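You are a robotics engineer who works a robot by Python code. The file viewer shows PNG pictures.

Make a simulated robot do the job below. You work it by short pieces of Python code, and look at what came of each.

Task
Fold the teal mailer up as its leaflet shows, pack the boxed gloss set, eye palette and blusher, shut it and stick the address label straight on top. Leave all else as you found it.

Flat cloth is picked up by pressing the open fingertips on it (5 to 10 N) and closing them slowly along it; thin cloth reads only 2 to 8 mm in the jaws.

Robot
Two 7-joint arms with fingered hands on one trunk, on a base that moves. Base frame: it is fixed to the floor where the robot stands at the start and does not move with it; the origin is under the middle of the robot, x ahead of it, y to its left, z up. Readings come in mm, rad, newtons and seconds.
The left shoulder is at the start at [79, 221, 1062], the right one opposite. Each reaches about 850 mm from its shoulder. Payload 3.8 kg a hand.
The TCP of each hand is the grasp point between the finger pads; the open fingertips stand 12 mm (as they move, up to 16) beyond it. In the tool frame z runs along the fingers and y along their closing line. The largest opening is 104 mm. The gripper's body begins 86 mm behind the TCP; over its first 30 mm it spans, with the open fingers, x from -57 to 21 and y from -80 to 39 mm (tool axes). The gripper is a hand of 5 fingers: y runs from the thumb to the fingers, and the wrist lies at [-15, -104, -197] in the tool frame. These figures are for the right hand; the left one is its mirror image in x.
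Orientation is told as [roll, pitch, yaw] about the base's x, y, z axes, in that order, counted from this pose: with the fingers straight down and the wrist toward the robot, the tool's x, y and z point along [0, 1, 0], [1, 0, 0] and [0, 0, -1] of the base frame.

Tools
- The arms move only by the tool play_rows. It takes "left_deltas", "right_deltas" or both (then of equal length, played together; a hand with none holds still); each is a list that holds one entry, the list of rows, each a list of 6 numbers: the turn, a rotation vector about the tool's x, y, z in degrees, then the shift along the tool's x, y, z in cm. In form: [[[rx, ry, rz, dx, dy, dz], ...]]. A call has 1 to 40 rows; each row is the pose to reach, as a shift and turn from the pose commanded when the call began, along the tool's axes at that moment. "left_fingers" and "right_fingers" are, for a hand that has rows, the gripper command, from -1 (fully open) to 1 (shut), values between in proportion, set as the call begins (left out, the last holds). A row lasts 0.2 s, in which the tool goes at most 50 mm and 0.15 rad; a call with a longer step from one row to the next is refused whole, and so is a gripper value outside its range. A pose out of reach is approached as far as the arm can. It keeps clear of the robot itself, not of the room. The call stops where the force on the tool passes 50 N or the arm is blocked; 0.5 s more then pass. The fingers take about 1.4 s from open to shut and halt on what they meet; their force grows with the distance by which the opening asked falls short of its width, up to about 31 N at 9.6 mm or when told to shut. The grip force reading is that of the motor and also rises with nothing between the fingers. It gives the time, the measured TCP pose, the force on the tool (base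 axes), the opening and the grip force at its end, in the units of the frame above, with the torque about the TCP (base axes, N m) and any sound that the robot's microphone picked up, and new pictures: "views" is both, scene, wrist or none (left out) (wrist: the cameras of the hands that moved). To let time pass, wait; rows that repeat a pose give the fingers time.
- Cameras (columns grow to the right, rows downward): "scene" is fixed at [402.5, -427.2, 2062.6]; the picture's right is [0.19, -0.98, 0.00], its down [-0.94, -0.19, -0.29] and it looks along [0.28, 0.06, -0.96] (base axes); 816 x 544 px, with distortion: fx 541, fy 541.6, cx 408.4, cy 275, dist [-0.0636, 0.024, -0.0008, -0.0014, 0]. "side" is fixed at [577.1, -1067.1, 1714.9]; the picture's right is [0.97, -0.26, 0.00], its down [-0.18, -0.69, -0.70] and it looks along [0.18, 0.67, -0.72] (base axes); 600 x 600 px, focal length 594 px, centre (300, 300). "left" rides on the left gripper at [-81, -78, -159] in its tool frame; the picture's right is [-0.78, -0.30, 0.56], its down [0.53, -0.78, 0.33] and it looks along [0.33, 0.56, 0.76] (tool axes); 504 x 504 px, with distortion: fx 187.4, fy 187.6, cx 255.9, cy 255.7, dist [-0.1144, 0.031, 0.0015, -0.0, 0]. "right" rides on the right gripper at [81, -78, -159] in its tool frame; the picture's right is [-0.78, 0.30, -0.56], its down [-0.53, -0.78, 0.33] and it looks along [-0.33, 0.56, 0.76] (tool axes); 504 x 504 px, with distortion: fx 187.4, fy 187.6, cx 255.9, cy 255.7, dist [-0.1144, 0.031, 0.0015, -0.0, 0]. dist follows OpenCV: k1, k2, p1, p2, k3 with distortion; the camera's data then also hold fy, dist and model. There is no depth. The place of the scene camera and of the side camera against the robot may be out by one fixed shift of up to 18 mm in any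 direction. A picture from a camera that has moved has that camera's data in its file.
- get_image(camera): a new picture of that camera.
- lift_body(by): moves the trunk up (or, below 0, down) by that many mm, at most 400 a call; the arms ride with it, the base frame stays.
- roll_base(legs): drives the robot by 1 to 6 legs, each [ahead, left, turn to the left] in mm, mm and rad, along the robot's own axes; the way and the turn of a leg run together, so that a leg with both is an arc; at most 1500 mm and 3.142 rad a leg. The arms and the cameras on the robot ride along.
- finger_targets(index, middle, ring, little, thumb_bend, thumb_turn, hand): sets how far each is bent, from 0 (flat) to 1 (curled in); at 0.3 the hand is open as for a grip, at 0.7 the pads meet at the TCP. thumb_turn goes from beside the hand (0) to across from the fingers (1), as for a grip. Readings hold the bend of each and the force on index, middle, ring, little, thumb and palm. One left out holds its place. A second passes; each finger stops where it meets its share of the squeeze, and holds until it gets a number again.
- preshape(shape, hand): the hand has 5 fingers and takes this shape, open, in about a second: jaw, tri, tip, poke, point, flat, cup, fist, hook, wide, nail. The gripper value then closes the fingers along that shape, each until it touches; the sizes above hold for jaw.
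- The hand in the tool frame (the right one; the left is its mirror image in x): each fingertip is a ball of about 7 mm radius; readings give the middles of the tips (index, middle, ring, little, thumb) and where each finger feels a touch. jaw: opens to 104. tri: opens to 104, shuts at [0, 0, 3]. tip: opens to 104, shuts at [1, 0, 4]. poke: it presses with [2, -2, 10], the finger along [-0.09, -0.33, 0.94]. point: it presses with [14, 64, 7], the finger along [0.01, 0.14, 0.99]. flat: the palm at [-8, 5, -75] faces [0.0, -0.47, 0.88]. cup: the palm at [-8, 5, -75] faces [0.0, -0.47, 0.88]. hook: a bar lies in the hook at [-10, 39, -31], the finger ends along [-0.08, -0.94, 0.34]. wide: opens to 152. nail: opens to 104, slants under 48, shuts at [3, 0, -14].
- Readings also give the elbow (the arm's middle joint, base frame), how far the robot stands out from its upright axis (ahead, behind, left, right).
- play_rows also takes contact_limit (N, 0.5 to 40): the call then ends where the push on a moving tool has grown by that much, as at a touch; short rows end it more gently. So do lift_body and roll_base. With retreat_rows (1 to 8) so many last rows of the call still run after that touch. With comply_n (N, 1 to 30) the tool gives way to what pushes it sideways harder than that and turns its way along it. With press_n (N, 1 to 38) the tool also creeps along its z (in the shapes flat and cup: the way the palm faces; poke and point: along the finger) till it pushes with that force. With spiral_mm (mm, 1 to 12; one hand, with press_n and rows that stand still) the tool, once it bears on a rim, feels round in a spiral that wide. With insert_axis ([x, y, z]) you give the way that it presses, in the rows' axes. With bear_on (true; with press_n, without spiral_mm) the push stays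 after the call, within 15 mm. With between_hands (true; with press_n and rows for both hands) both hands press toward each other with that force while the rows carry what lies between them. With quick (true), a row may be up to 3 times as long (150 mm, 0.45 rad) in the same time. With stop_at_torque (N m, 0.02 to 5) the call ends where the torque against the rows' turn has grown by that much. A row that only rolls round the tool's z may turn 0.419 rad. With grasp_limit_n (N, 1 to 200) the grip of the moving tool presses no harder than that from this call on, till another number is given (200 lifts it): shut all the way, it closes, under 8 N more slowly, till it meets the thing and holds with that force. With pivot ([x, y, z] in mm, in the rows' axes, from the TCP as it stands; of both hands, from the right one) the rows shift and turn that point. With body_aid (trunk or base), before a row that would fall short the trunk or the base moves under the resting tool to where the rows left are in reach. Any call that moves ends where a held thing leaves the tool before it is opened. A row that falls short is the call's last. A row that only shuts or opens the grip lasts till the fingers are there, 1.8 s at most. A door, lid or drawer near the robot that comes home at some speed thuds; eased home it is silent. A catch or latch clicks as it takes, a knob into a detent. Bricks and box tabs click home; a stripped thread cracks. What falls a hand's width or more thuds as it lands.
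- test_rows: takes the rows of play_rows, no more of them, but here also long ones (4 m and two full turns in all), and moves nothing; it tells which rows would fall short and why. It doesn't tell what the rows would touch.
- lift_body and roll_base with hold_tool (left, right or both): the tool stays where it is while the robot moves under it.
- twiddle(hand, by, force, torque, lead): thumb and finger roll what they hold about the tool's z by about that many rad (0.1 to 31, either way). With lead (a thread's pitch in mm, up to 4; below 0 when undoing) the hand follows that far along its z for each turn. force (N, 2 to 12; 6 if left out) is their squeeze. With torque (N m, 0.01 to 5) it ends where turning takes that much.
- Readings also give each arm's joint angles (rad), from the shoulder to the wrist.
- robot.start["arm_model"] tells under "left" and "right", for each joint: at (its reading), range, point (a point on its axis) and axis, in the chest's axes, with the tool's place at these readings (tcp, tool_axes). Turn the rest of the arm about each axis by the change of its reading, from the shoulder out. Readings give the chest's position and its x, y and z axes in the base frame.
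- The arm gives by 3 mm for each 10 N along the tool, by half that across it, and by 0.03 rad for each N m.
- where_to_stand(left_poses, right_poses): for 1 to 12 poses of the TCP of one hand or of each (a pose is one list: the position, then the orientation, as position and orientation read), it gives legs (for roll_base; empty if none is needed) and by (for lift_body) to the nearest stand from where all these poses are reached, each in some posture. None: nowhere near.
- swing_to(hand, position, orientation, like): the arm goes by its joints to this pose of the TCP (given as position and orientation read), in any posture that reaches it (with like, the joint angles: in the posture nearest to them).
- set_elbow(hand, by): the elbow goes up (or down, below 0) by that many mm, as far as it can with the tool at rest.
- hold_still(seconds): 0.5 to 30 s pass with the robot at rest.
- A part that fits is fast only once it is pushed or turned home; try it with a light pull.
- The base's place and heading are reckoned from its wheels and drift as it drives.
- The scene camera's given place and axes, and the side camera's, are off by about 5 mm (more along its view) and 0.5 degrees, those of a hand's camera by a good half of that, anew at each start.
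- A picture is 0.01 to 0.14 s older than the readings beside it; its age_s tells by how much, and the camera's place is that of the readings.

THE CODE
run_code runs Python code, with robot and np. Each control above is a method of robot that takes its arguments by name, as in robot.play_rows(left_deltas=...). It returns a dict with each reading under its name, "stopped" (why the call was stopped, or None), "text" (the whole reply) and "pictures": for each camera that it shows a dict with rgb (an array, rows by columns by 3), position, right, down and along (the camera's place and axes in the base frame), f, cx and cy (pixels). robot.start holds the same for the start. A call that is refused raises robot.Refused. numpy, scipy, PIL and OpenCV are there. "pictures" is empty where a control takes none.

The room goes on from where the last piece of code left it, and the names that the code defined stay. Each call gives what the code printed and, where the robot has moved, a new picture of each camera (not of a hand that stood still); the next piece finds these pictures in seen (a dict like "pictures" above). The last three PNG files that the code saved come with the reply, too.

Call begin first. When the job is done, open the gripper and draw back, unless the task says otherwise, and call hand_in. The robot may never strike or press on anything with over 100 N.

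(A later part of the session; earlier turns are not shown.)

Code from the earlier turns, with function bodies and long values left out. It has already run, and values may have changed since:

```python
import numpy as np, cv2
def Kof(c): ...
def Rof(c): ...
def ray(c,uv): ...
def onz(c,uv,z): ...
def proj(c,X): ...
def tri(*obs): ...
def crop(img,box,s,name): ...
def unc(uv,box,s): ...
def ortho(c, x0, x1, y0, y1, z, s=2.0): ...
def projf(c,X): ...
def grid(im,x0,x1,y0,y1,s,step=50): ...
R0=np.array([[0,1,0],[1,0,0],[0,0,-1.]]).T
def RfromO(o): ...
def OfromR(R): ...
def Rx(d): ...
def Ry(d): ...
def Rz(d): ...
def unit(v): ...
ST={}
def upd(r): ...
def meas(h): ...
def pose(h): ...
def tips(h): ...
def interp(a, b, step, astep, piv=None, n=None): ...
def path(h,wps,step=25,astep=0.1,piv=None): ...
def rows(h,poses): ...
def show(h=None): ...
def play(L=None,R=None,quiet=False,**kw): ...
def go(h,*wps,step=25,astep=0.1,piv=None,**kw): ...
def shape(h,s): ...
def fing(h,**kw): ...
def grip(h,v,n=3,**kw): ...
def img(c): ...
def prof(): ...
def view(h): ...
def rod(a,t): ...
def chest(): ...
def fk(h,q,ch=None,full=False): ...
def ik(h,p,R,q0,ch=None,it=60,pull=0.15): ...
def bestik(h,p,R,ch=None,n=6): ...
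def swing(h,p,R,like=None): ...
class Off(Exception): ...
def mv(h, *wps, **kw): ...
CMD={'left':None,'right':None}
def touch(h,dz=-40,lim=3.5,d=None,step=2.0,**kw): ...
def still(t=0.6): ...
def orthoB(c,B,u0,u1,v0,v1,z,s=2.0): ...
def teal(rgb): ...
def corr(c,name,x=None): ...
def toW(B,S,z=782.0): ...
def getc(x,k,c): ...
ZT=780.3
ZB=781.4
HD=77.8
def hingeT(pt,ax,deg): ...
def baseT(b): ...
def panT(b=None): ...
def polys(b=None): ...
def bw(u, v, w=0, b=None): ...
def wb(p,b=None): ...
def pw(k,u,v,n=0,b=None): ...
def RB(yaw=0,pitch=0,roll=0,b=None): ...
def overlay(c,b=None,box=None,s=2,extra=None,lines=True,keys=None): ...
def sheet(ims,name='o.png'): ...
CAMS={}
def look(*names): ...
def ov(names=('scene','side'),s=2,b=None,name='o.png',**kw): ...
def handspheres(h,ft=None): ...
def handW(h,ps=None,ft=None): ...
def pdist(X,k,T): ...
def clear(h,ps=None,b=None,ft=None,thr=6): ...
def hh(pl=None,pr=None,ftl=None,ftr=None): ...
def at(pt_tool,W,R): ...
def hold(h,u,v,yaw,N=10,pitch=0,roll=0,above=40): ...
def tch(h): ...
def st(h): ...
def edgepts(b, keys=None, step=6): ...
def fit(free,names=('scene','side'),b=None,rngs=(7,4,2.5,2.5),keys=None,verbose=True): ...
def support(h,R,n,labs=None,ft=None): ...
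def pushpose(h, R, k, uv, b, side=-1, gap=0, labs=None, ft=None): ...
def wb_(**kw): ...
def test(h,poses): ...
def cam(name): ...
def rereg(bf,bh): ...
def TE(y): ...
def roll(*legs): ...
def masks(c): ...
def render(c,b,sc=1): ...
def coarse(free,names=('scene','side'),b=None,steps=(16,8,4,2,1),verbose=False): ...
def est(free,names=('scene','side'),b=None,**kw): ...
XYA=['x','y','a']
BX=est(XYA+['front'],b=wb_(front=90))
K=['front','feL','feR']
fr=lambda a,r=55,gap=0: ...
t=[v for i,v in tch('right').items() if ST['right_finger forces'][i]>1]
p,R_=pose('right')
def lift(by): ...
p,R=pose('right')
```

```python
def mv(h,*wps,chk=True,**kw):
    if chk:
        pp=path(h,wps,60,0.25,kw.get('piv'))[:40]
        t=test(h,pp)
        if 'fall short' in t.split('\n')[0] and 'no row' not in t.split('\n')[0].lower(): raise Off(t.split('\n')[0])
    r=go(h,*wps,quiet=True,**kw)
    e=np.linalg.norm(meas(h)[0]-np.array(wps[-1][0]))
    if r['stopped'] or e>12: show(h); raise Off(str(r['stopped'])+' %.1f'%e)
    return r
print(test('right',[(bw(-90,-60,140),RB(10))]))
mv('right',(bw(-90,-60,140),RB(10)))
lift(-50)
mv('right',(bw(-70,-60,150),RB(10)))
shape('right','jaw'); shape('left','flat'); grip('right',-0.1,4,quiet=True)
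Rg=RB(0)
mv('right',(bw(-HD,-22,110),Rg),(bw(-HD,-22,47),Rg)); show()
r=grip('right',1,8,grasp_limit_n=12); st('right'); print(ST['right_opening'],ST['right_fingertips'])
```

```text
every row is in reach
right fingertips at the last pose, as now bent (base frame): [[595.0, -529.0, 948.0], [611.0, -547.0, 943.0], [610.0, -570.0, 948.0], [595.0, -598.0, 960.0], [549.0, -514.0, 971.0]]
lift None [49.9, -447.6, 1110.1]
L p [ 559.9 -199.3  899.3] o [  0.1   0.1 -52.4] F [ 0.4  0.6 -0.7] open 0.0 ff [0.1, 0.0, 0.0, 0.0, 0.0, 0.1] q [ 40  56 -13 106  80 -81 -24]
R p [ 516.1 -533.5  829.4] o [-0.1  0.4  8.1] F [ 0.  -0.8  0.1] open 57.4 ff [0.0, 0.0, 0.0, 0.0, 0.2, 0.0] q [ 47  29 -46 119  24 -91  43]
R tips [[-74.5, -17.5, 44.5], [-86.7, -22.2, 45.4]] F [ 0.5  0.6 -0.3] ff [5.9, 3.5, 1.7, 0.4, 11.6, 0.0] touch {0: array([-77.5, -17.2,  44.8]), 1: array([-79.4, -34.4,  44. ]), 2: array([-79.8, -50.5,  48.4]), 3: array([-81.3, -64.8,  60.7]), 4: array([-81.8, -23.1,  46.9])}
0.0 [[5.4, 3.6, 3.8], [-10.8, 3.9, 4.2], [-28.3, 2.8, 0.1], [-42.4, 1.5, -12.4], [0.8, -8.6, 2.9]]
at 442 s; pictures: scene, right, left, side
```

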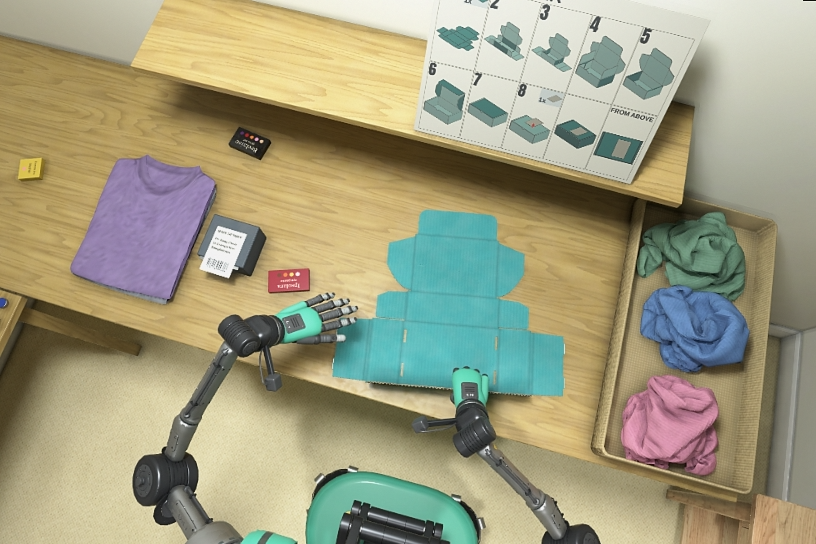

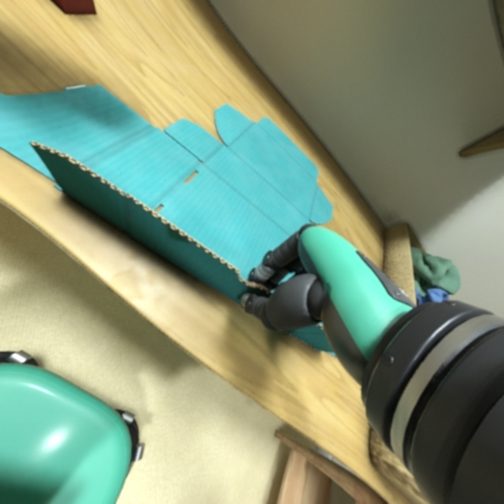

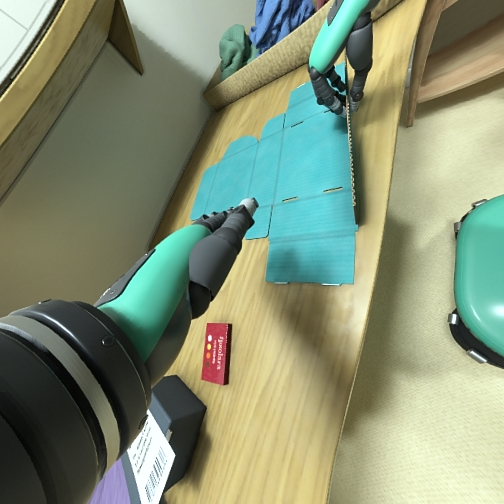

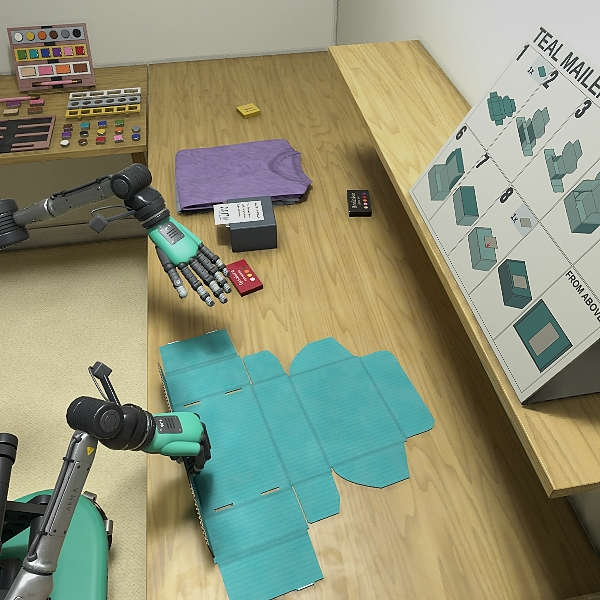

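```python
def moved(h,b1,b2):
    D=baseT(b2)@np.linalg.inv(baseT(b1)); p,R=pose(h); return (D[:3,:3]@p+D[:3,3],D[:3,:3]@R)
look(); BX=est(XYA)
tg=wb_(x=TE(-478)+48,y=-478,a=-4.9)
mv('right',moved('right',BX,tg),step=6,astep=0.02)
look(); BX=est(XYA,b=tg); st('right'); show('right')
PG=pose('right')
def tilt(ps,deg,u=None):
    u=wb([TE(BX['y']),BX['y'],ZT])[0] if u is None else u
    T=hingeT(bw(u,0,-1.1),bw(0,-1)-bw(0,0),deg); return (T[:3,:3]@ps[0]+T[:3,3],T[:3,:3]@ps[1])
print(wb([TE(BX['y']),BX['y'],ZT]),wb(tilt(PG,10)[0]))
go('right',tilt(PG,12),step=2,astep=0.025); still(); st('right')
look('left'); print(np.round(bw(240,172)))
```

```text
fit {'x': 592.2, 'y': -502.2, 'a': 5.9} n 630 med 0.24
fit {'x': 496.3, 'y': -480.9, 'a': -8.1} n 589 med 0.33
R tips [[-73.8, -17.6, 42.2], [-86.4, -24.4, 44.5]] F [ 1.7 -0.3  1.3] ff [8.2, 2.9, 0.9, 0.1, 11.4, 0.0] touch {0: array([-78.5, -17.8,  42.5]), 1: array([-77.8, -35.8,  43.1]), 2: array([-79.2, -51.4,  46.3]), 4: array([-82. , -23.1,  46.1])}
R p [ 415.9 -494.2  828.8] o [ 0.2 -0.1 -2.5] F [ 1.6 -0.5  1.3] open 0.0 ff [8.2, 2.9, 0.9, 0.1, 11.4, 0.0] q [  41   25  -56  134    8 -108   61]
[-46.9  -6.6  -1.1] [-85.7 -24.4  41.3]
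R tips [[-82.8, -15.7, 39.3], [-94.5, -23.7, 37.9]] F [-0.4 -0.6  3.7] ff [9.0, 3.8, 0.5, 0.0, 12.0, 0.0] touch {0: array([-86.2, -17.6,  36.9]), 1: array([-87.1, -33.7,  37.2]), 2: array([-87.6, -52. ,  41.1]), 4: array([-90.2, -22.7,  39.2])}
[ 758. -344.  781.]
at 449 s; pictures: scene, right, side
```

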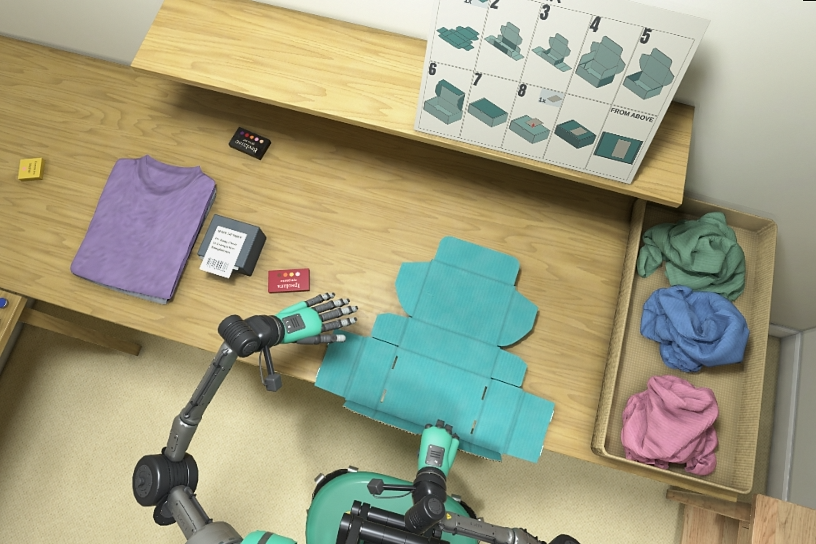

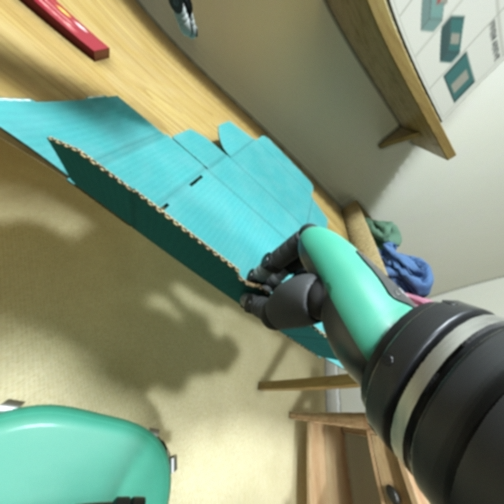

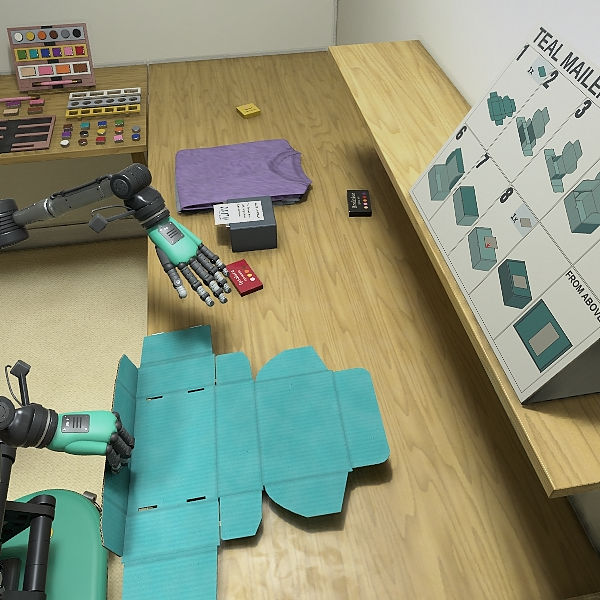

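```python
def baseT(b):
    T=np.eye(4); T[:3,:3]=Rz(b['a']); T[:3,3]=[b['x'],b['y'],ZB+b.get('z',0)]
    if b.get('p',0): T=T@hingeT([b.get('pu',-HD),0,-1.1],[0,-1,0],b['p'])
    if b.get('r',0): T=T@hingeT([0,0,0],[1,0,0],b['r'])
    return T
look(); bt=est(XYA+['p','front','back','lid'],b=wb_(p=10,pu=-47)); 
print(wb(pw('wingL',220,172,b=bt)),wb(pw('wingL',275,172,b=bt)),wb(pw('wingL',240,120,b=bt)))
print(ST['left_fingertips'])
ov(b=bt,s=1.3)
R=RB(-65,-14); ft=np.array(ST['left_fingertips'])
for v in (215,135):
    ps=at(ft[1],bw(238,v,13),R); print(wb(ps[0]+ft@R.T).round(),clear('left',ps,bt,thr=10),np.round(ik('left',*ps,ST['left_joint angles'])[1:]))
```

```text
fit {'x': 496.6, 'y': -481.1, 'a': -8.1, 'p': 9.2, 'front': (82.9, 42), 'back': (-1.8, 0), 'lid': (-2.6, 3)} n 543 med 0.25
[217.9 171.5  35.2] [272.7 171.5  39.7] [237.7 119.5  36.8]
[[-10.6, 94.1, -21.0], [10.9, 106.4, -20.9], [31.4, 96.6, -22.9], [55.7, 75.5, -36.5], [-39.9, 56.2, -47.5]]
[[213. 217.  10.]
 [238. 215.  13.]
 [252. 233.  13.]
 [264. 265.  21.]
 [169. 244.  27.]] {'table:t0': 4, 'table:t2': 6, 'table:t1': 7} [30.  2.]
[[213. 137.  10.]
 [238. 135.  13.]
 [252. 153.  13.]
 [264. 185.  21.]
 [169. 164.  27.]] {'wingL:f1': -9, 'wingL:f2': -7, 'wingL:f0': -8, 'table:t0': 4, 'table:t2': 6, 'table:t1': 7} [ 0. 27.]
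at 449 s; pictures: o.png
```

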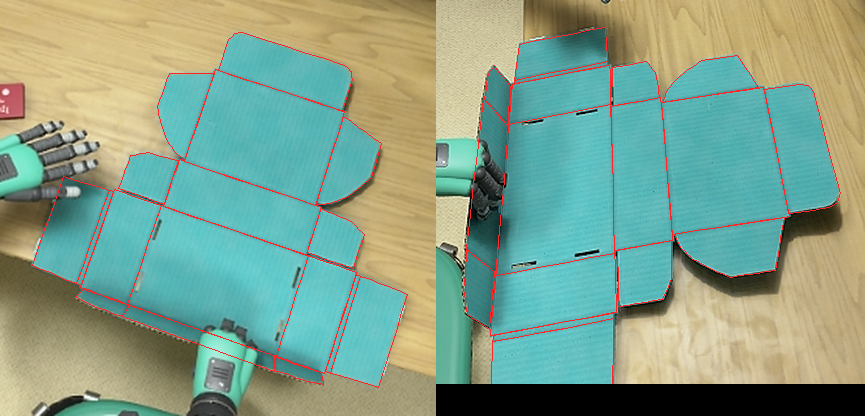

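```python
R=RB(-55,-16); ft=np.array(ST['left_fingertips'])
a=at(ft[1],bw(222,205,12),R); e=at(ft[1],bw(240,143,12),R)
print(wb(e[0]+ft@R.T).round(),clear('left',e,bt,thr=10),np.round(ik('left',*a,ST['left_joint angles'])[1:]))
mv('left',(a[0]+[0,0,70],R),a); st('left')
mv('left',e,step=8); st('left')
go('right',tilt(PG,5),step=2,astep=0.025); still(); st('left'); st('right')
grip('right',-0.1,6,quiet=True); st('left')
p,Rr=pose('right'); mv('right',(p+[15,0,75],Rr))
look(); bt=est(XYA+['p','front','back','lid'],b=wb_(p=6,pu=-47))
```

```text
[[216. 140.   9.]
 [240. 143.  12.]
 [251. 163.  11.]
 [257. 197.  18.]
 [167. 159.  24.]] {'beL:th': 8, 'wingL:f1': -7, 'wingL:f2': 2, 'wingL:f0': -5, 'table:t2': 5, 'table:t1': 6, 'table:t0': 2, 'table:th': 8, 'table:f0': 9} [ 0. 47.]
L tips [[196.7, 200.5, 9.7], [147.6, 219.5, 24.8]] F [0.3 0.  0. ] ff [0.0, 0.0, 0.0, 0.0, 0.0, 0.0] touch {0: array([188.5, 225.3, -28.4]), 4: array([119.9, 324.1, -61.1])}
L tips [[216.9, 142.2, 7.3], [167.8, 161.1, 22.5]] F [-0.1  0.2 -0.3] ff [0.1, 0.3, 0.0, 0.0, 0.0, 0.0] touch {1: array([218.3, 169.5,  36. ])}
L tips [[217.0, 142.5, 7.1], [168.0, 161.5, 22.3]] F [0.3 0.1 0. ] ff [0.1, 0.5, 0.0, 0.0, 0.0, 0.1] touch {1: array([224.8, 162.6,  30.6])}
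R tips [[-78.3, -18.8, 41.8], [-91.2, -23.7, 41.8]] F [-0.1  0.5  0.4] ff [7.7, 2.4, 0.9, 0.0, 11.0, 0.1] touch {0: array([-83. , -18.6,  40.8]), 1: array([-83.4, -33.1,  39.9]), 2: array([-84.1, -50.8,  44.4]), 4: array([-87. , -24.2,  43.3])}
L tips [[217.0, 142.5, 7.0], [168.0, 161.5, 22.2]] F [ 0.1  0.4 -1. ] ff [0.0, 0.4, 0.0, 0.0, 0.0, 0.0] touch {1: array([228.9, 155.2,  27.2])}
fit {'x': 495.9, 'y': -485.5, 'a': -10.7, 'p': 6.4, 'front': (88.1, 38), 'back': (-1.8, 0), 'lid': (-2.0, 3)} n 517 med 0.26
at 459 s; pictures: scene, right, left, side
```

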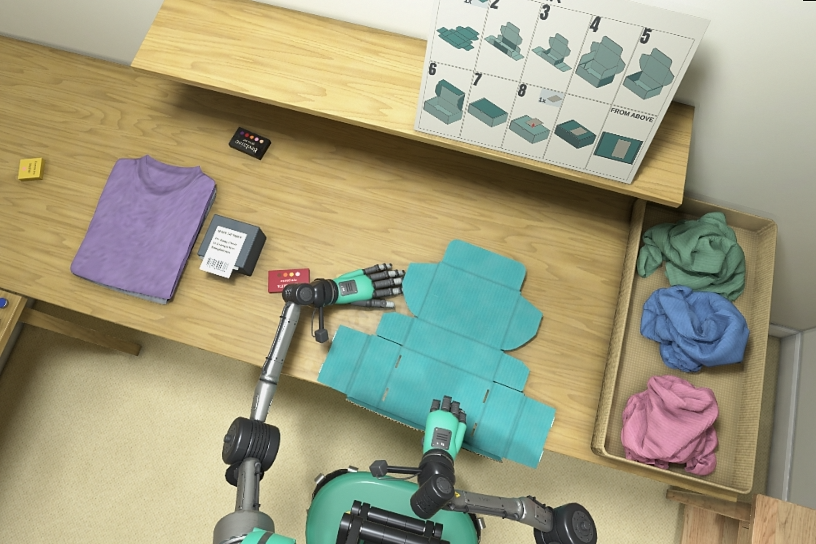

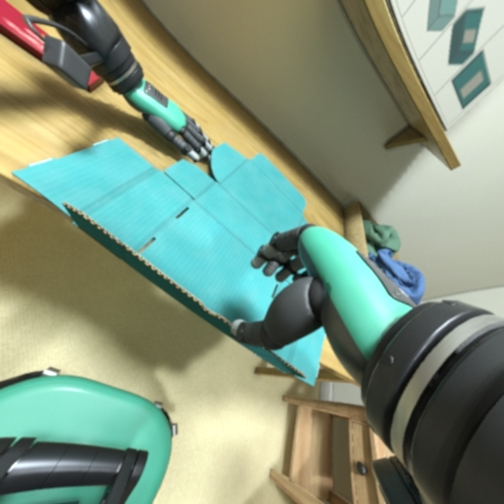

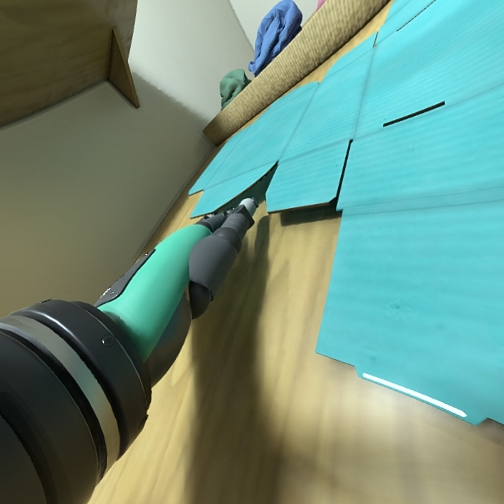

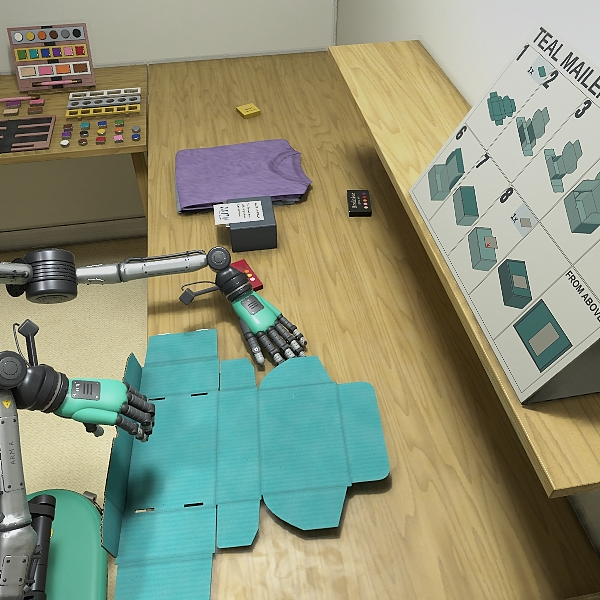

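```python
BX.update(x=bt['x'],y=bt['y'],a=bt['a'])
p,Rr=pose('right'); mv('right',(p+[25,0,40],Rr))
shape('right','tip'); ft=np.array(ST['right_fingertips']); print(ft[[0,4]])
for lean in (20,28,34):
  for u in (-20,-10,0):
    R=Rz(BX['a'])@Ry(-lean)@Rz(90)@R0
    low=(ft[[0,4]]@R.T)[:,2].min(); ps=(bw(u,-50,8.5-low),R)
    c=clear('right',ps,wb_(back=124),thr=8); print(lean,u,{k:v for k,v in c.items() if not k.startswith('table') and not k.startswith('base')},np.round(ik('right',*ps,ST['right_joint angles'])[1:]))
```

```text
[[  0.   58.3   1.9]
 [  0.6 -59.5   0.8]]
20 -20 {'lid:f3': -2, 'lid:wrist': -13, 'lid:palm': -9, 'tuck:wrist': -5, 'outR:t4': 3, 'wingR:wrist': -17, 'wingR:palm': -1} [ 0. 20.]
20 -10 {'lid:f3': -10, 'lid:wrist': -21, 'lid:palm': -15, 'tuck:wrist': -7, 'outR:t4': 3, 'wingR:wrist': -26, 'wingR:palm': -2} [ 0. 22.]
20 0 {'back:f3': 7, 'lid:f3': -9, 'lid:wrist': -28, 'lid:t3': 1, 'lid:f2': 1, 'lid:palm': -14, 'tuck:wrist': -6, 'outR:t4': 3, 'wingR:wrist': -34, 'wingR:palm': -1} [ 0. 24.]
28 -20 {'front:palm': -3, 'front:th': -2, 'front:f0': 0, 'lid:wrist': 7, 'lid:palm': 6, 'outR:t4': 3, 'wingR:wrist': 5} [ 0. 16.]
28 -10 {'front:palm': 6, 'front:th': 7, 'lid:f3': 0, 'lid:wrist': -2, 'lid:palm': -2, 'tuck:wrist': 5, 'outR:t4': 3, 'wingR:wrist': -4, 'wingR:palm': 3} [ 0. 18.]
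28 0 {'lid:f3': -8, 'lid:wrist': -10, 'lid:palm': -10, 'tuck:wrist': 0, 'outR:t4': 3, 'wingR:wrist': -12, 'wingR:palm': -1} [ 0. 20.]
34 -20 {'front:palm': -12, 'front:th': -9, 'front:f0': -7, 'outR:t4': 3} [ 0. 13.]
34 -10 {'front:palm': -3, 'front:th': -3, 'front:f0': 3, 'outR:t4': 3} [ 0. 15.]
34 0 {'front:palm': 5, 'front:th': 6, 'lid:f3': 1, 'lid:wrist': 5, 'lid:palm': 2, 'outR:t4': 3, 'wingR:wrist': 5, 'wingR:palm': 6} [ 0. 17.]
at 461 s; pictures: scene, right, side
```

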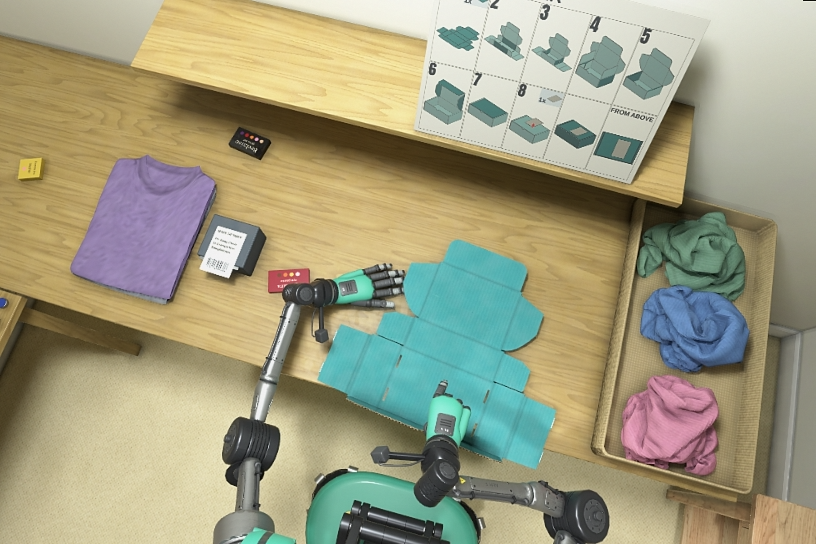

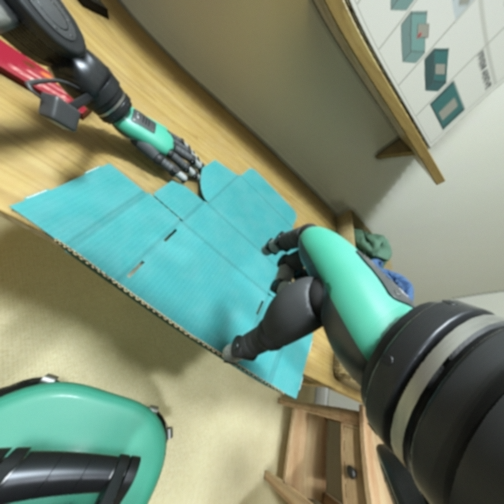

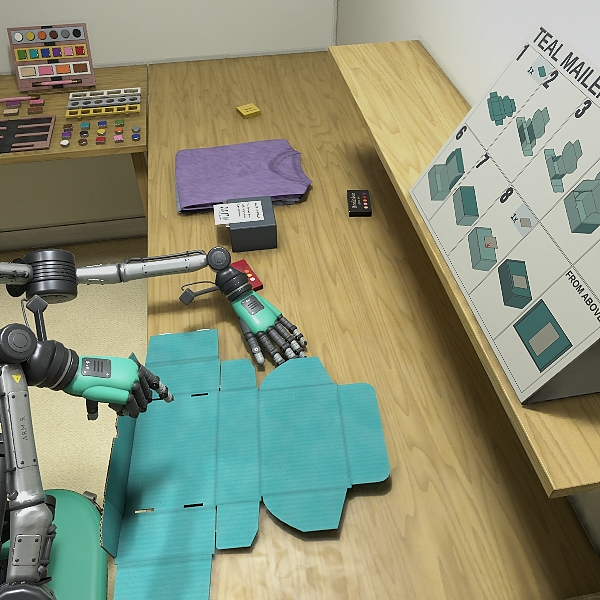

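```python
def holdR(h,u,v,R,N=16,above=45,fi=(0,4),pre=None):
    ft=np.array(ST[h+'_fingertips']); low=(ft[list(fi)]@R.T)[:,2].min()
    wps=[(bw(u,v,above-low),R),(bw(u,v,15-low),R)]
    if pre: wps=[(bw(u,v,pre-low),R)]+wps
    mv(h,*wps[:-1]); go(h,wps[-1],step=6,quiet=True)
    touch(h,-15,lim=5)
    r=play(**{'L' if h=='left' else 'R':[pose(h)]*8},press_n=N,bear_on=True,quiet=True,insert_axis=list(map(float,R.T@[0,0,-1]))); st(h)
    return r
R=Rz(BX['a'])@Ry(-34)@Rz(90)@R0
holdR('right',-4,-45,R,N=18,pre=130)
st('left'); look(); BX=est(XYA,b=wb_(back=8)); BX=est(XYA+['back','lid','wingL'])
```

```text
R tips [[-4.0, 12.5, 8.4], [-4.0, -101.6, 9.9]] F [-0.2 -0.1 19. ] ff [11.2, 0.1, 0.1, 0.0, 7.7, 0.1] touch {0: array([-3.7, 18.3,  3.1]), 4: array([  -3.1, -108.2,    3.7])}
L tips [[208.2, 156.2, 8.3], [158.2, 172.8, 23.3]] F [ 1.2 -0.5  0.2] ff [0.1, 0.1, 0.0, 0.1, 0.1, 0.0] touch {1: array([222.3, 167.2,  27.7])}
fit {'x': 499.1, 'y': -491.3, 'a': -14.9} n 382 med 0.38
fit {'x': 500.4, 'y': -491.6, 'a': -14.6, 'back': (0.7, 0), 'lid': (-1.0, 4), 'wingL': (1.7, 65)} n 561 med 0.27
at 476 s; pictures: scene, right, side
```

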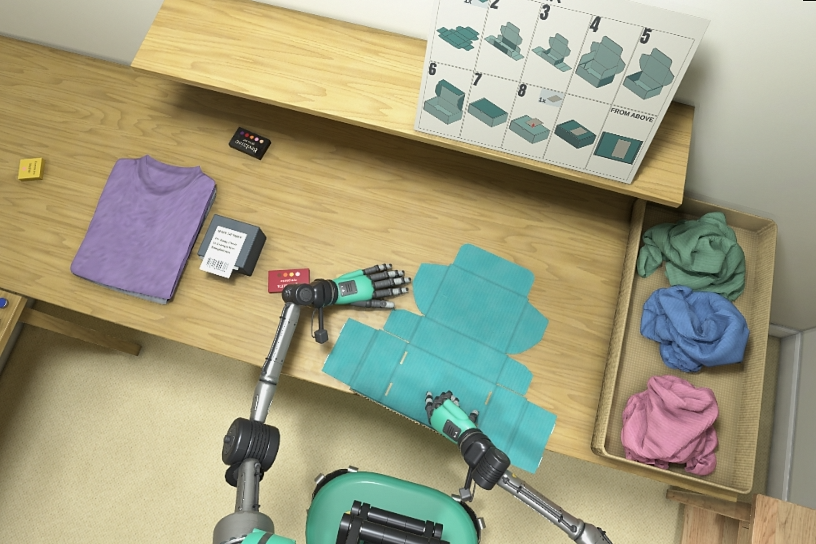

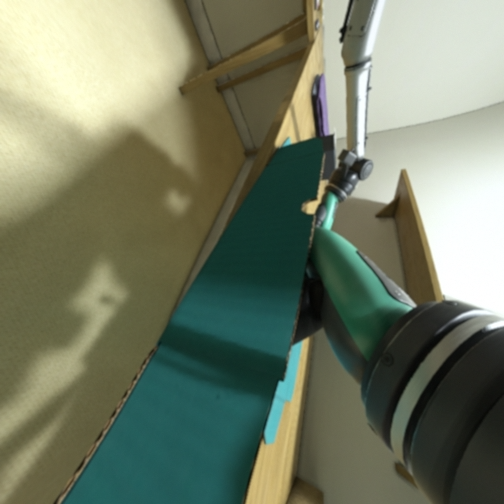

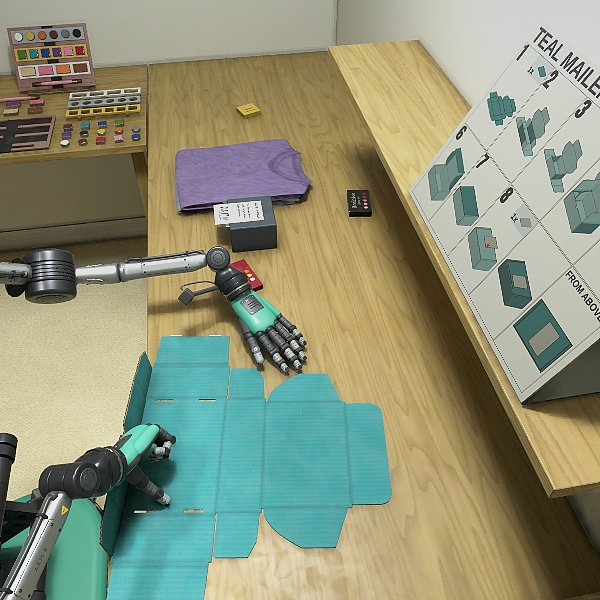

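```python
BX.update(back=0,lid=0,wingL=0,front=89)
p,R=pose('left'); mv('left',(p+[-20,40,50],R))
p,R=pose('right'); mv('right',(p+[0,0,20],R),(p+[20,0,125],R),(bw(-50,-40,150),RB(10)))
shape('right','jaw'); grip('right',-0.1,4,quiet=True)
look(); BX=est(XYA)
Rg=RB(2)
mv('right',(bw(-HD+1,-24,110),Rg),(bw(-HD+1,-24,43),Rg))
r=grip('right',1,8,grasp_limit_n=18); st('right')
look(); BX=est(XYA)
tg=wb_(x=TE(-472)+50,y=-472,a=-4.0)
mv('right',moved('right',BX,tg),step=6,astep=0.02)
look(); BX=est(XYA,b=tg); PG=pose('right')
go('right',tilt(PG,19),step=2,astep=0.025); still(); st('right')
look(); bt=est(XYA+['p','front','back','lid'],b=wb_(p=15,pu=-49)); print(wb(pw('wingL',220,172,b=bt)),wb(pw('wingL',190,150,b=bt)),wb(pw('beL',140,180,b=bt)))
```

```text
fit {'x': 500.2, 'y': -491.3, 'a': -14.6} n 628 med 0.35
R tips [[-72.7, -20.1, 39.8], [-85.4, -22.7, 39.8]] F [-0.2  0.7 -0.5] ff [11.0, 4.4, 1.9, 0.1, 16.9, 0.0] touch {0: array([-75.9, -20.1,  39.2]), 1: array([-78.2, -33.7,  39.2]), 2: array([-79.1, -48.6,  43.1]), 4: array([-80.1, -21.8,  40.6])}
fit {'x': 499.4, 'y': -499.0, 'a': -19.9} n 623 med 0.27
fit {'x': 502.6, 'y': -487.7, 'a': -14.8} n 638 med 0.44
R tips [[-85.1, -18.1, 33.2], [-96.3, -25.0, 30.7]] F [-1.6 -0.   2.7] ff [11.4, 3.1, 5.1, 0.0, 18.4, 0.1] touch {0: array([-90. , -19.3,  32.4]), 1: array([-87. , -31. ,  33.2]), 2: array([-86. , -48.1,  38.6]), 4: array([-92.3, -24. ,  32.2])}
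fit {'x': 497.7, 'y': -468.8, 'a': -2.9, 'p': 10.2, 'front': (83.7, 44), 'back': (0.9, 0), 'lid': (-3.9, 4)} n 568 med 0.29
[166.3 229.7  45.2] [141.7 202.1  41.5] [ 87.1 221.2  34.4]
at 500 s; pictures: scene, right, left, side
```

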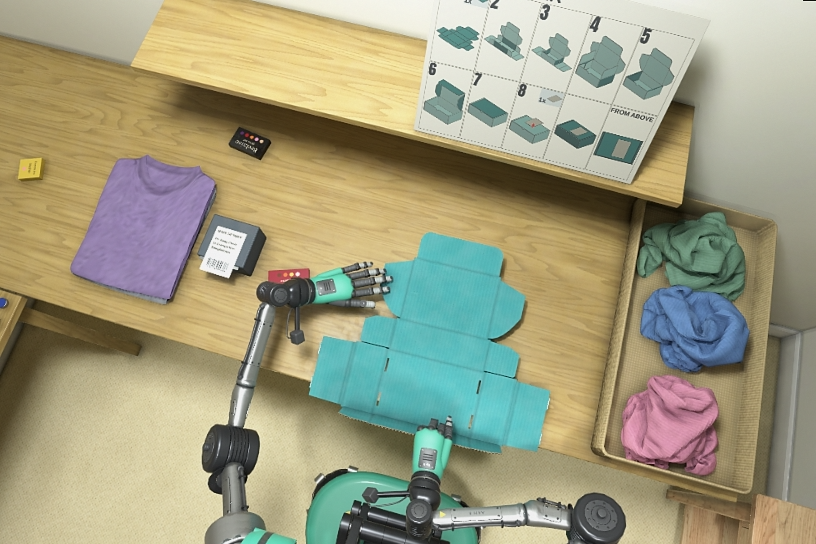

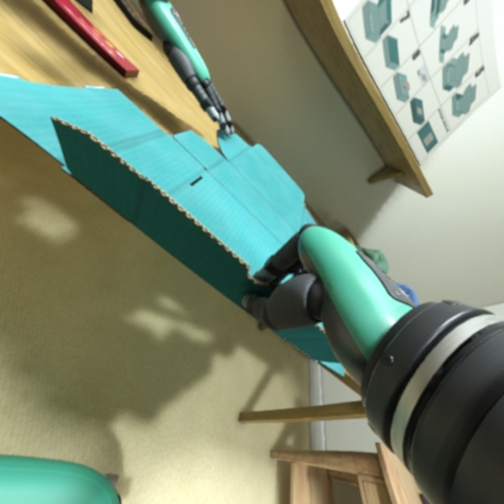

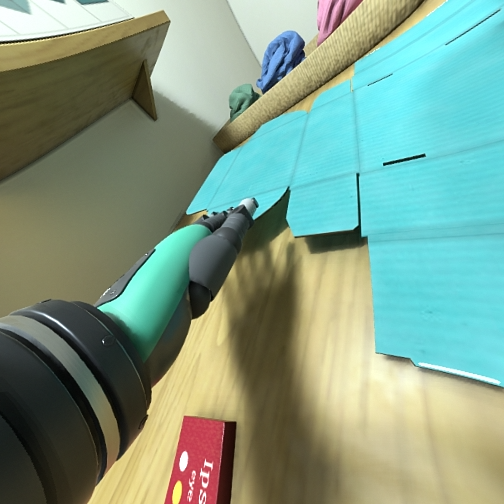

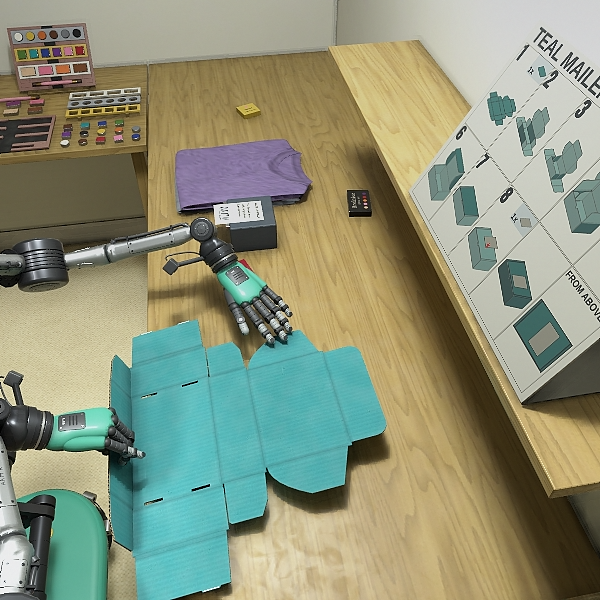

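```python
st('left')
p,R=pose('left'); mv('left',(p+[-25,45,15],R))
look(); bt=est(XYA+['p','front','back','lid'],b=bt); BX.update(x=bt['x'],y=bt['y'],a=bt['a'])
print(wb(pw('wingL',220,172,b=bt)),wb(pw('wingL',190,150,b=bt)),wb(pw('beL',140,180,b=bt)))
R=RB(-62,-23); ft=np.array(ST['left_fingertips'])
a=at(ft[1],bw(222,200,14),R); e=at(ft[1],bw(255,112,14),R)
red=[onz(CAMS['scene'],uv,ZT+15) for uv in [(269,270),(310,268),(310,291),(269,293)]]; print(np.round(red))
for ps in (a,e):
    X,r_,lab=handW('left',ps); m=(np.abs(X[:,0]-np.mean(red,0)[0])<45+r_)&(np.abs(X[:,1]-np.mean(red,0)[1])<60+r_)
    print(wb(ps[0]+ft@R.T).round(),clear('left',ps,bt,thr=10),np.round(ik('left',*ps,ST['left_joint angles'])[1:]),'over red',{l:round((X[m&(lab==l),2]-r_[m&(lab==l)]).min()-ZT) for l in set(lab[m])})
```

```text
L tips [[162.2, 205.4, 56.4], [111.2, 218.5, 71.5]] F [ 0.3 -0.2 -0.4] ff [0.0, 0.0, 0.1, 0.0, 0.1, 0.0] touch {1: array([175.6, 217.4,  75.8])}
fit {'x': 497.7, 'y': -468.8, 'a': -2.9, 'p': 9.5, 'front': (82.7, 41), 'back': (1.5, 0), 'lid': (-4.7, 4)} n 578 med 0.25
[216.3 172.   42.5] [186.5 150.   39.2] [137.  180.   32.7]
[[ 716.  -26.  795.]
 [ 740. -126.  795.]
 [ 683. -140.  795.]
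 [ 659.  -42.  795.]]
[[197. 201.   9.]
 [222. 200.  14.]
 [235. 219.  13.]
 [245. 253.  16.]
 [150. 227.  19.]] {'table:t2': 7, 'table:t3': 10, 'table:t1': 8, 'table:t0': 3, 'table:th': -4, 'table:f0': 8} [ 0. 42.] over red {np.str_('wrist'): 26, np.str_('th'): 17, np.str_('palm'): 28}
[[230. 113.   9.]
 [255. 112.  14.]
 [268. 131.  13.]
 [278. 165.  16.]
 [183. 139.  19.]] {'wingL:f1': -4, 'wingL:f3': 7, 'wingL:f2': -3, 'wingL:palm': 9, 'wingL:f0': -6, 'table:t2': 7, 'table:t3': 10, 'table:t1': 8, 'table:t0': 3, 'table:th': -4, 'table:f0': 8} [ 0. 39.] over red {np.str_('wrist'): 37}
at 502 s; pictures: scene, left, side
```

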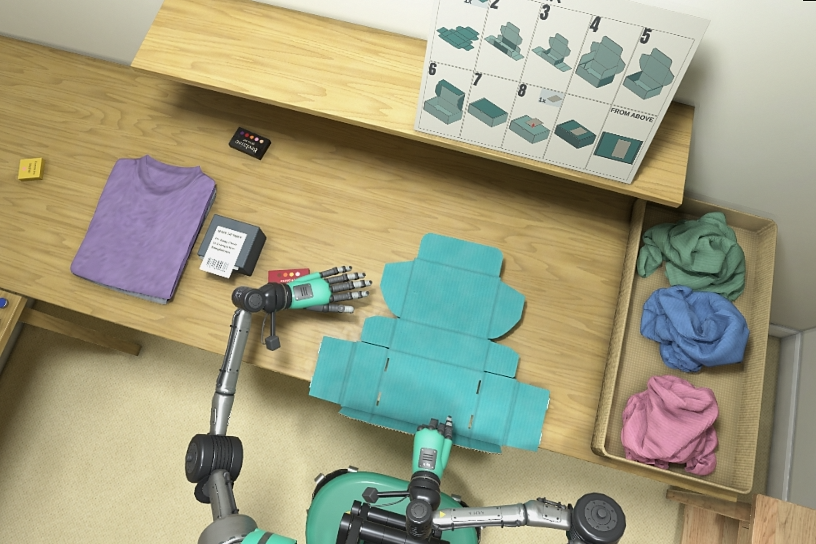

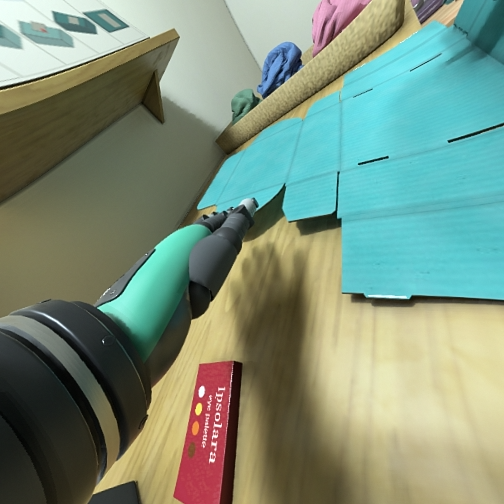

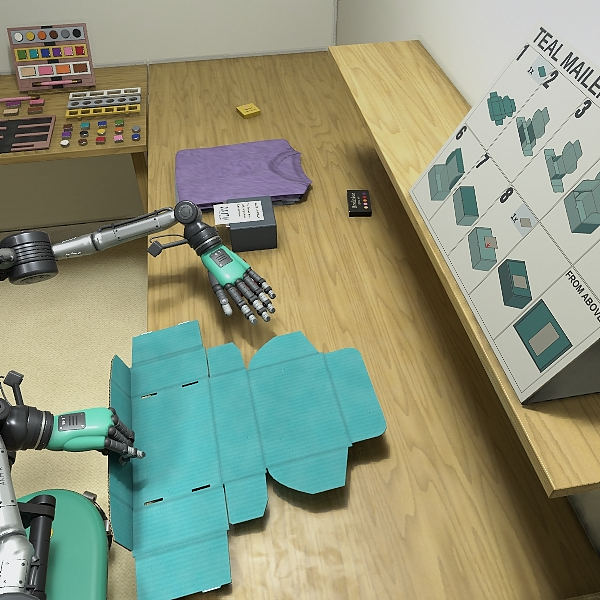

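```python
p,Rr=pose('right'); go('right',(p+[0,0,-2.5],Rr),step=1)
R=RB(-62,-22)
a=at(ft[1],bw(225,196,14),R); e=at(ft[1],bw(255,118,14),R)
mv('left',(a[0]+[0,0,40],R)); mv('left',a,step=8); st('left')
mv('left',e,step=8); st('left')
p,Rr=pose('right'); go('right',(p+[0,0,3],Rr),step=1); still(); st('left'); st('right')
grip('right',-0.1,6,quiet=True); st('left')
p,Rr=pose('right'); mv('right',(p+[15,0,85],Rr),(p+[45,0,120],Rr))
shape('right','tip')
look(); bt=est(XYA+['p','front','back','lid'],b=bt); st('left')
```

```text
L tips [[198.4, 198.9, 8.7], [151.4, 224.9, 19.4]] F [-0.5 -0.1  0. ] ff [0.0, 0.0, 0.1, 0.0, 0.0, 0.0] touch {1: array([213.4, 209.1,  27.9])}
L tips [[227.9, 118.5, 9.8], [180.9, 144.6, 20.1]] F [-0.2  0.7  0.1] ff [0.0, 0.0, 0.0, 0.0, 0.1, 0.0] touch {1: array([242.8, 128.7,  29.1])}
L tips [[227.9, 118.3, 9.6], [180.9, 144.4, 19.9]] F [ 0.2  0.7 -0.5] ff [0.0, 0.1, 0.0, 0.0, 0.0, 0.1] touch {1: array([242.8, 128.5,  28.9])}
R tips [[-82.0, -19.8, 31.8], [-95.1, -23.9, 29.1]] F [-0.6  1.4  3.2] ff [11.9, 2.4, 4.2, 0.0, 17.5, 0.1] touch {0: array([-86.4, -19.4,  30.6]), 1: array([-86.3, -32.6,  31.3]), 2: array([-89.2, -49.3,  36.1]), 4: array([-90.4, -25. ,  30.2])}
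L tips [[228.1, 118.1, 9.3], [181.1, 144.2, 19.6]] F [-0.3 -0.8 -0.2] ff [0.0, 0.5, 0.0, 0.0, 0.0, 0.1] touch {1: array([223.1, 167.9,  43. ])}
fit {'x': 495.9, 'y': -470.2, 'a': -2.9, 'p': 11.6, 'front': (82.7, 42), 'back': (-3.6, 0), 'lid': (0.5, 4)} n 511 med 0.36
L tips [[227.9, 115.8, 20.4], [181.9, 143.5, 19.5]] F [-0.3  0.1 -0.5] ff [0.4, 0.0, 0.0, 0.1, 0.0, 0.0] touch {0: array([202.5, 160.4,  45.8])}
at 516 s; pictures: scene, right, left, side
```

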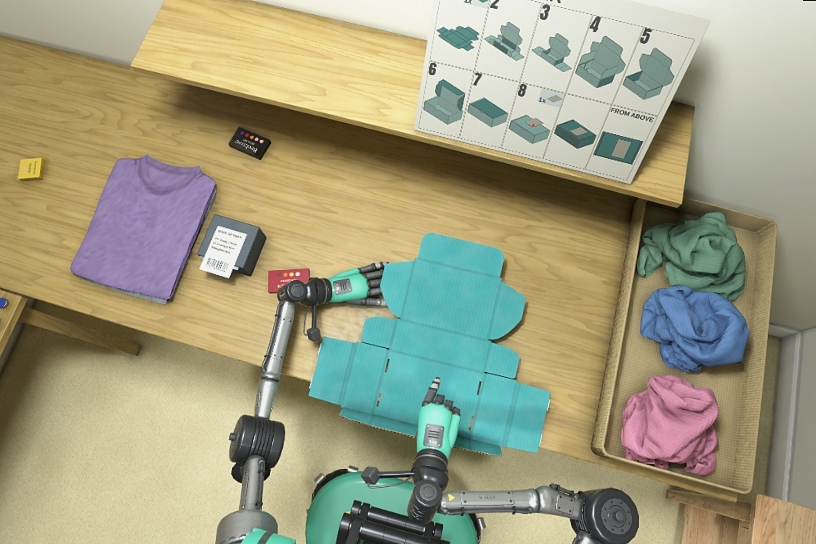

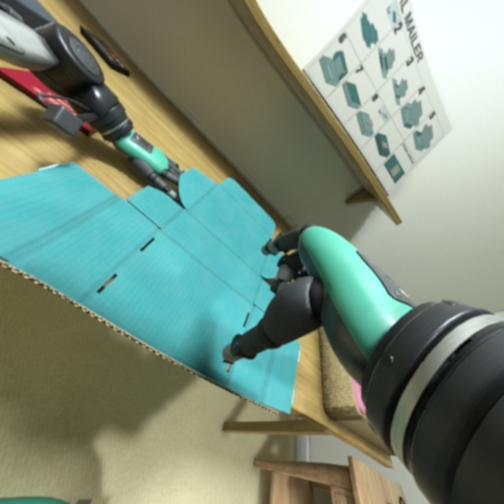

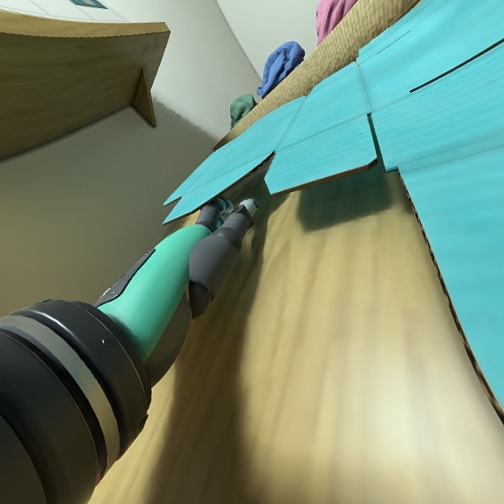

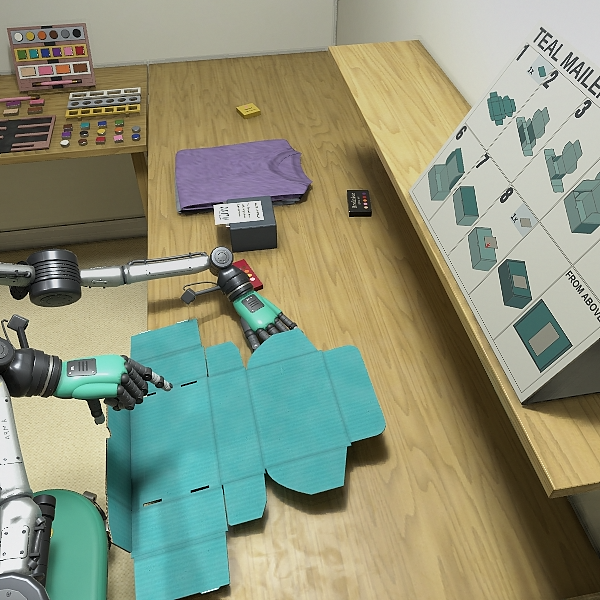

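```python
BX.update(x=bt['x']+1,y=bt['y'],a=bt['a'],front=88)
R=Rz(BX['a'])@Ry(-34)@Rz(90)@R0
holdR('right',-4,-45,R,N=20,pre=130)
st('left'); look(); BX=est(XYA+['back','lid','wingL'],b=wb_(back=15)); show()
```

```text
R tips [[-1.5, 10.8, 8.1], [-3.1, -101.0, 7.9]] F [-1.3 -2.5 21.9] ff [12.4, 0.0, 0.0, 0.0, 9.2, 0.0] touch {0: array([-1.8, 18.2,  0.8]), 4: array([  -2.7, -108.2,    0.9])}
L tips [[226.1, 118.3, 20.0], [180.7, 145.9, 19.3]] F [-2.   1.9 -2.2] ff [1.8, 0.1, 0.0, 0.0, 0.0, 0.0] touch {0: array([206.9, 149.6,  44.2])}
fit {'x': 494.6, 'y': -471.3, 'a': -3.3, 'back': (10.0, 0), 'lid': (5.0, 4), 'wingL': (20.2, 36)} n 458 med 0.33
L p [ 706.9 -285.6  735.9] o [  0.3 -21.9 -65.2] F [-1.9  2.  -2.2] open 96.4 ff [1.8, 0.1, 0.0, 0.0, 0.0, 0.0] q [ 57  21 -17  42  85 -67 -81]
R p [ 490.2 -512.5  790.3] o [-35.1  -0.6  87.4] F [-1.4 -2.4 21.9] open 87.3 ff [12.4, 0.0, 0.0, 0.0, 9.2, 0.0] q [ 84  54 -98 123  43 -32 -14]
at 527 s; pictures: scene, right, left, side
```

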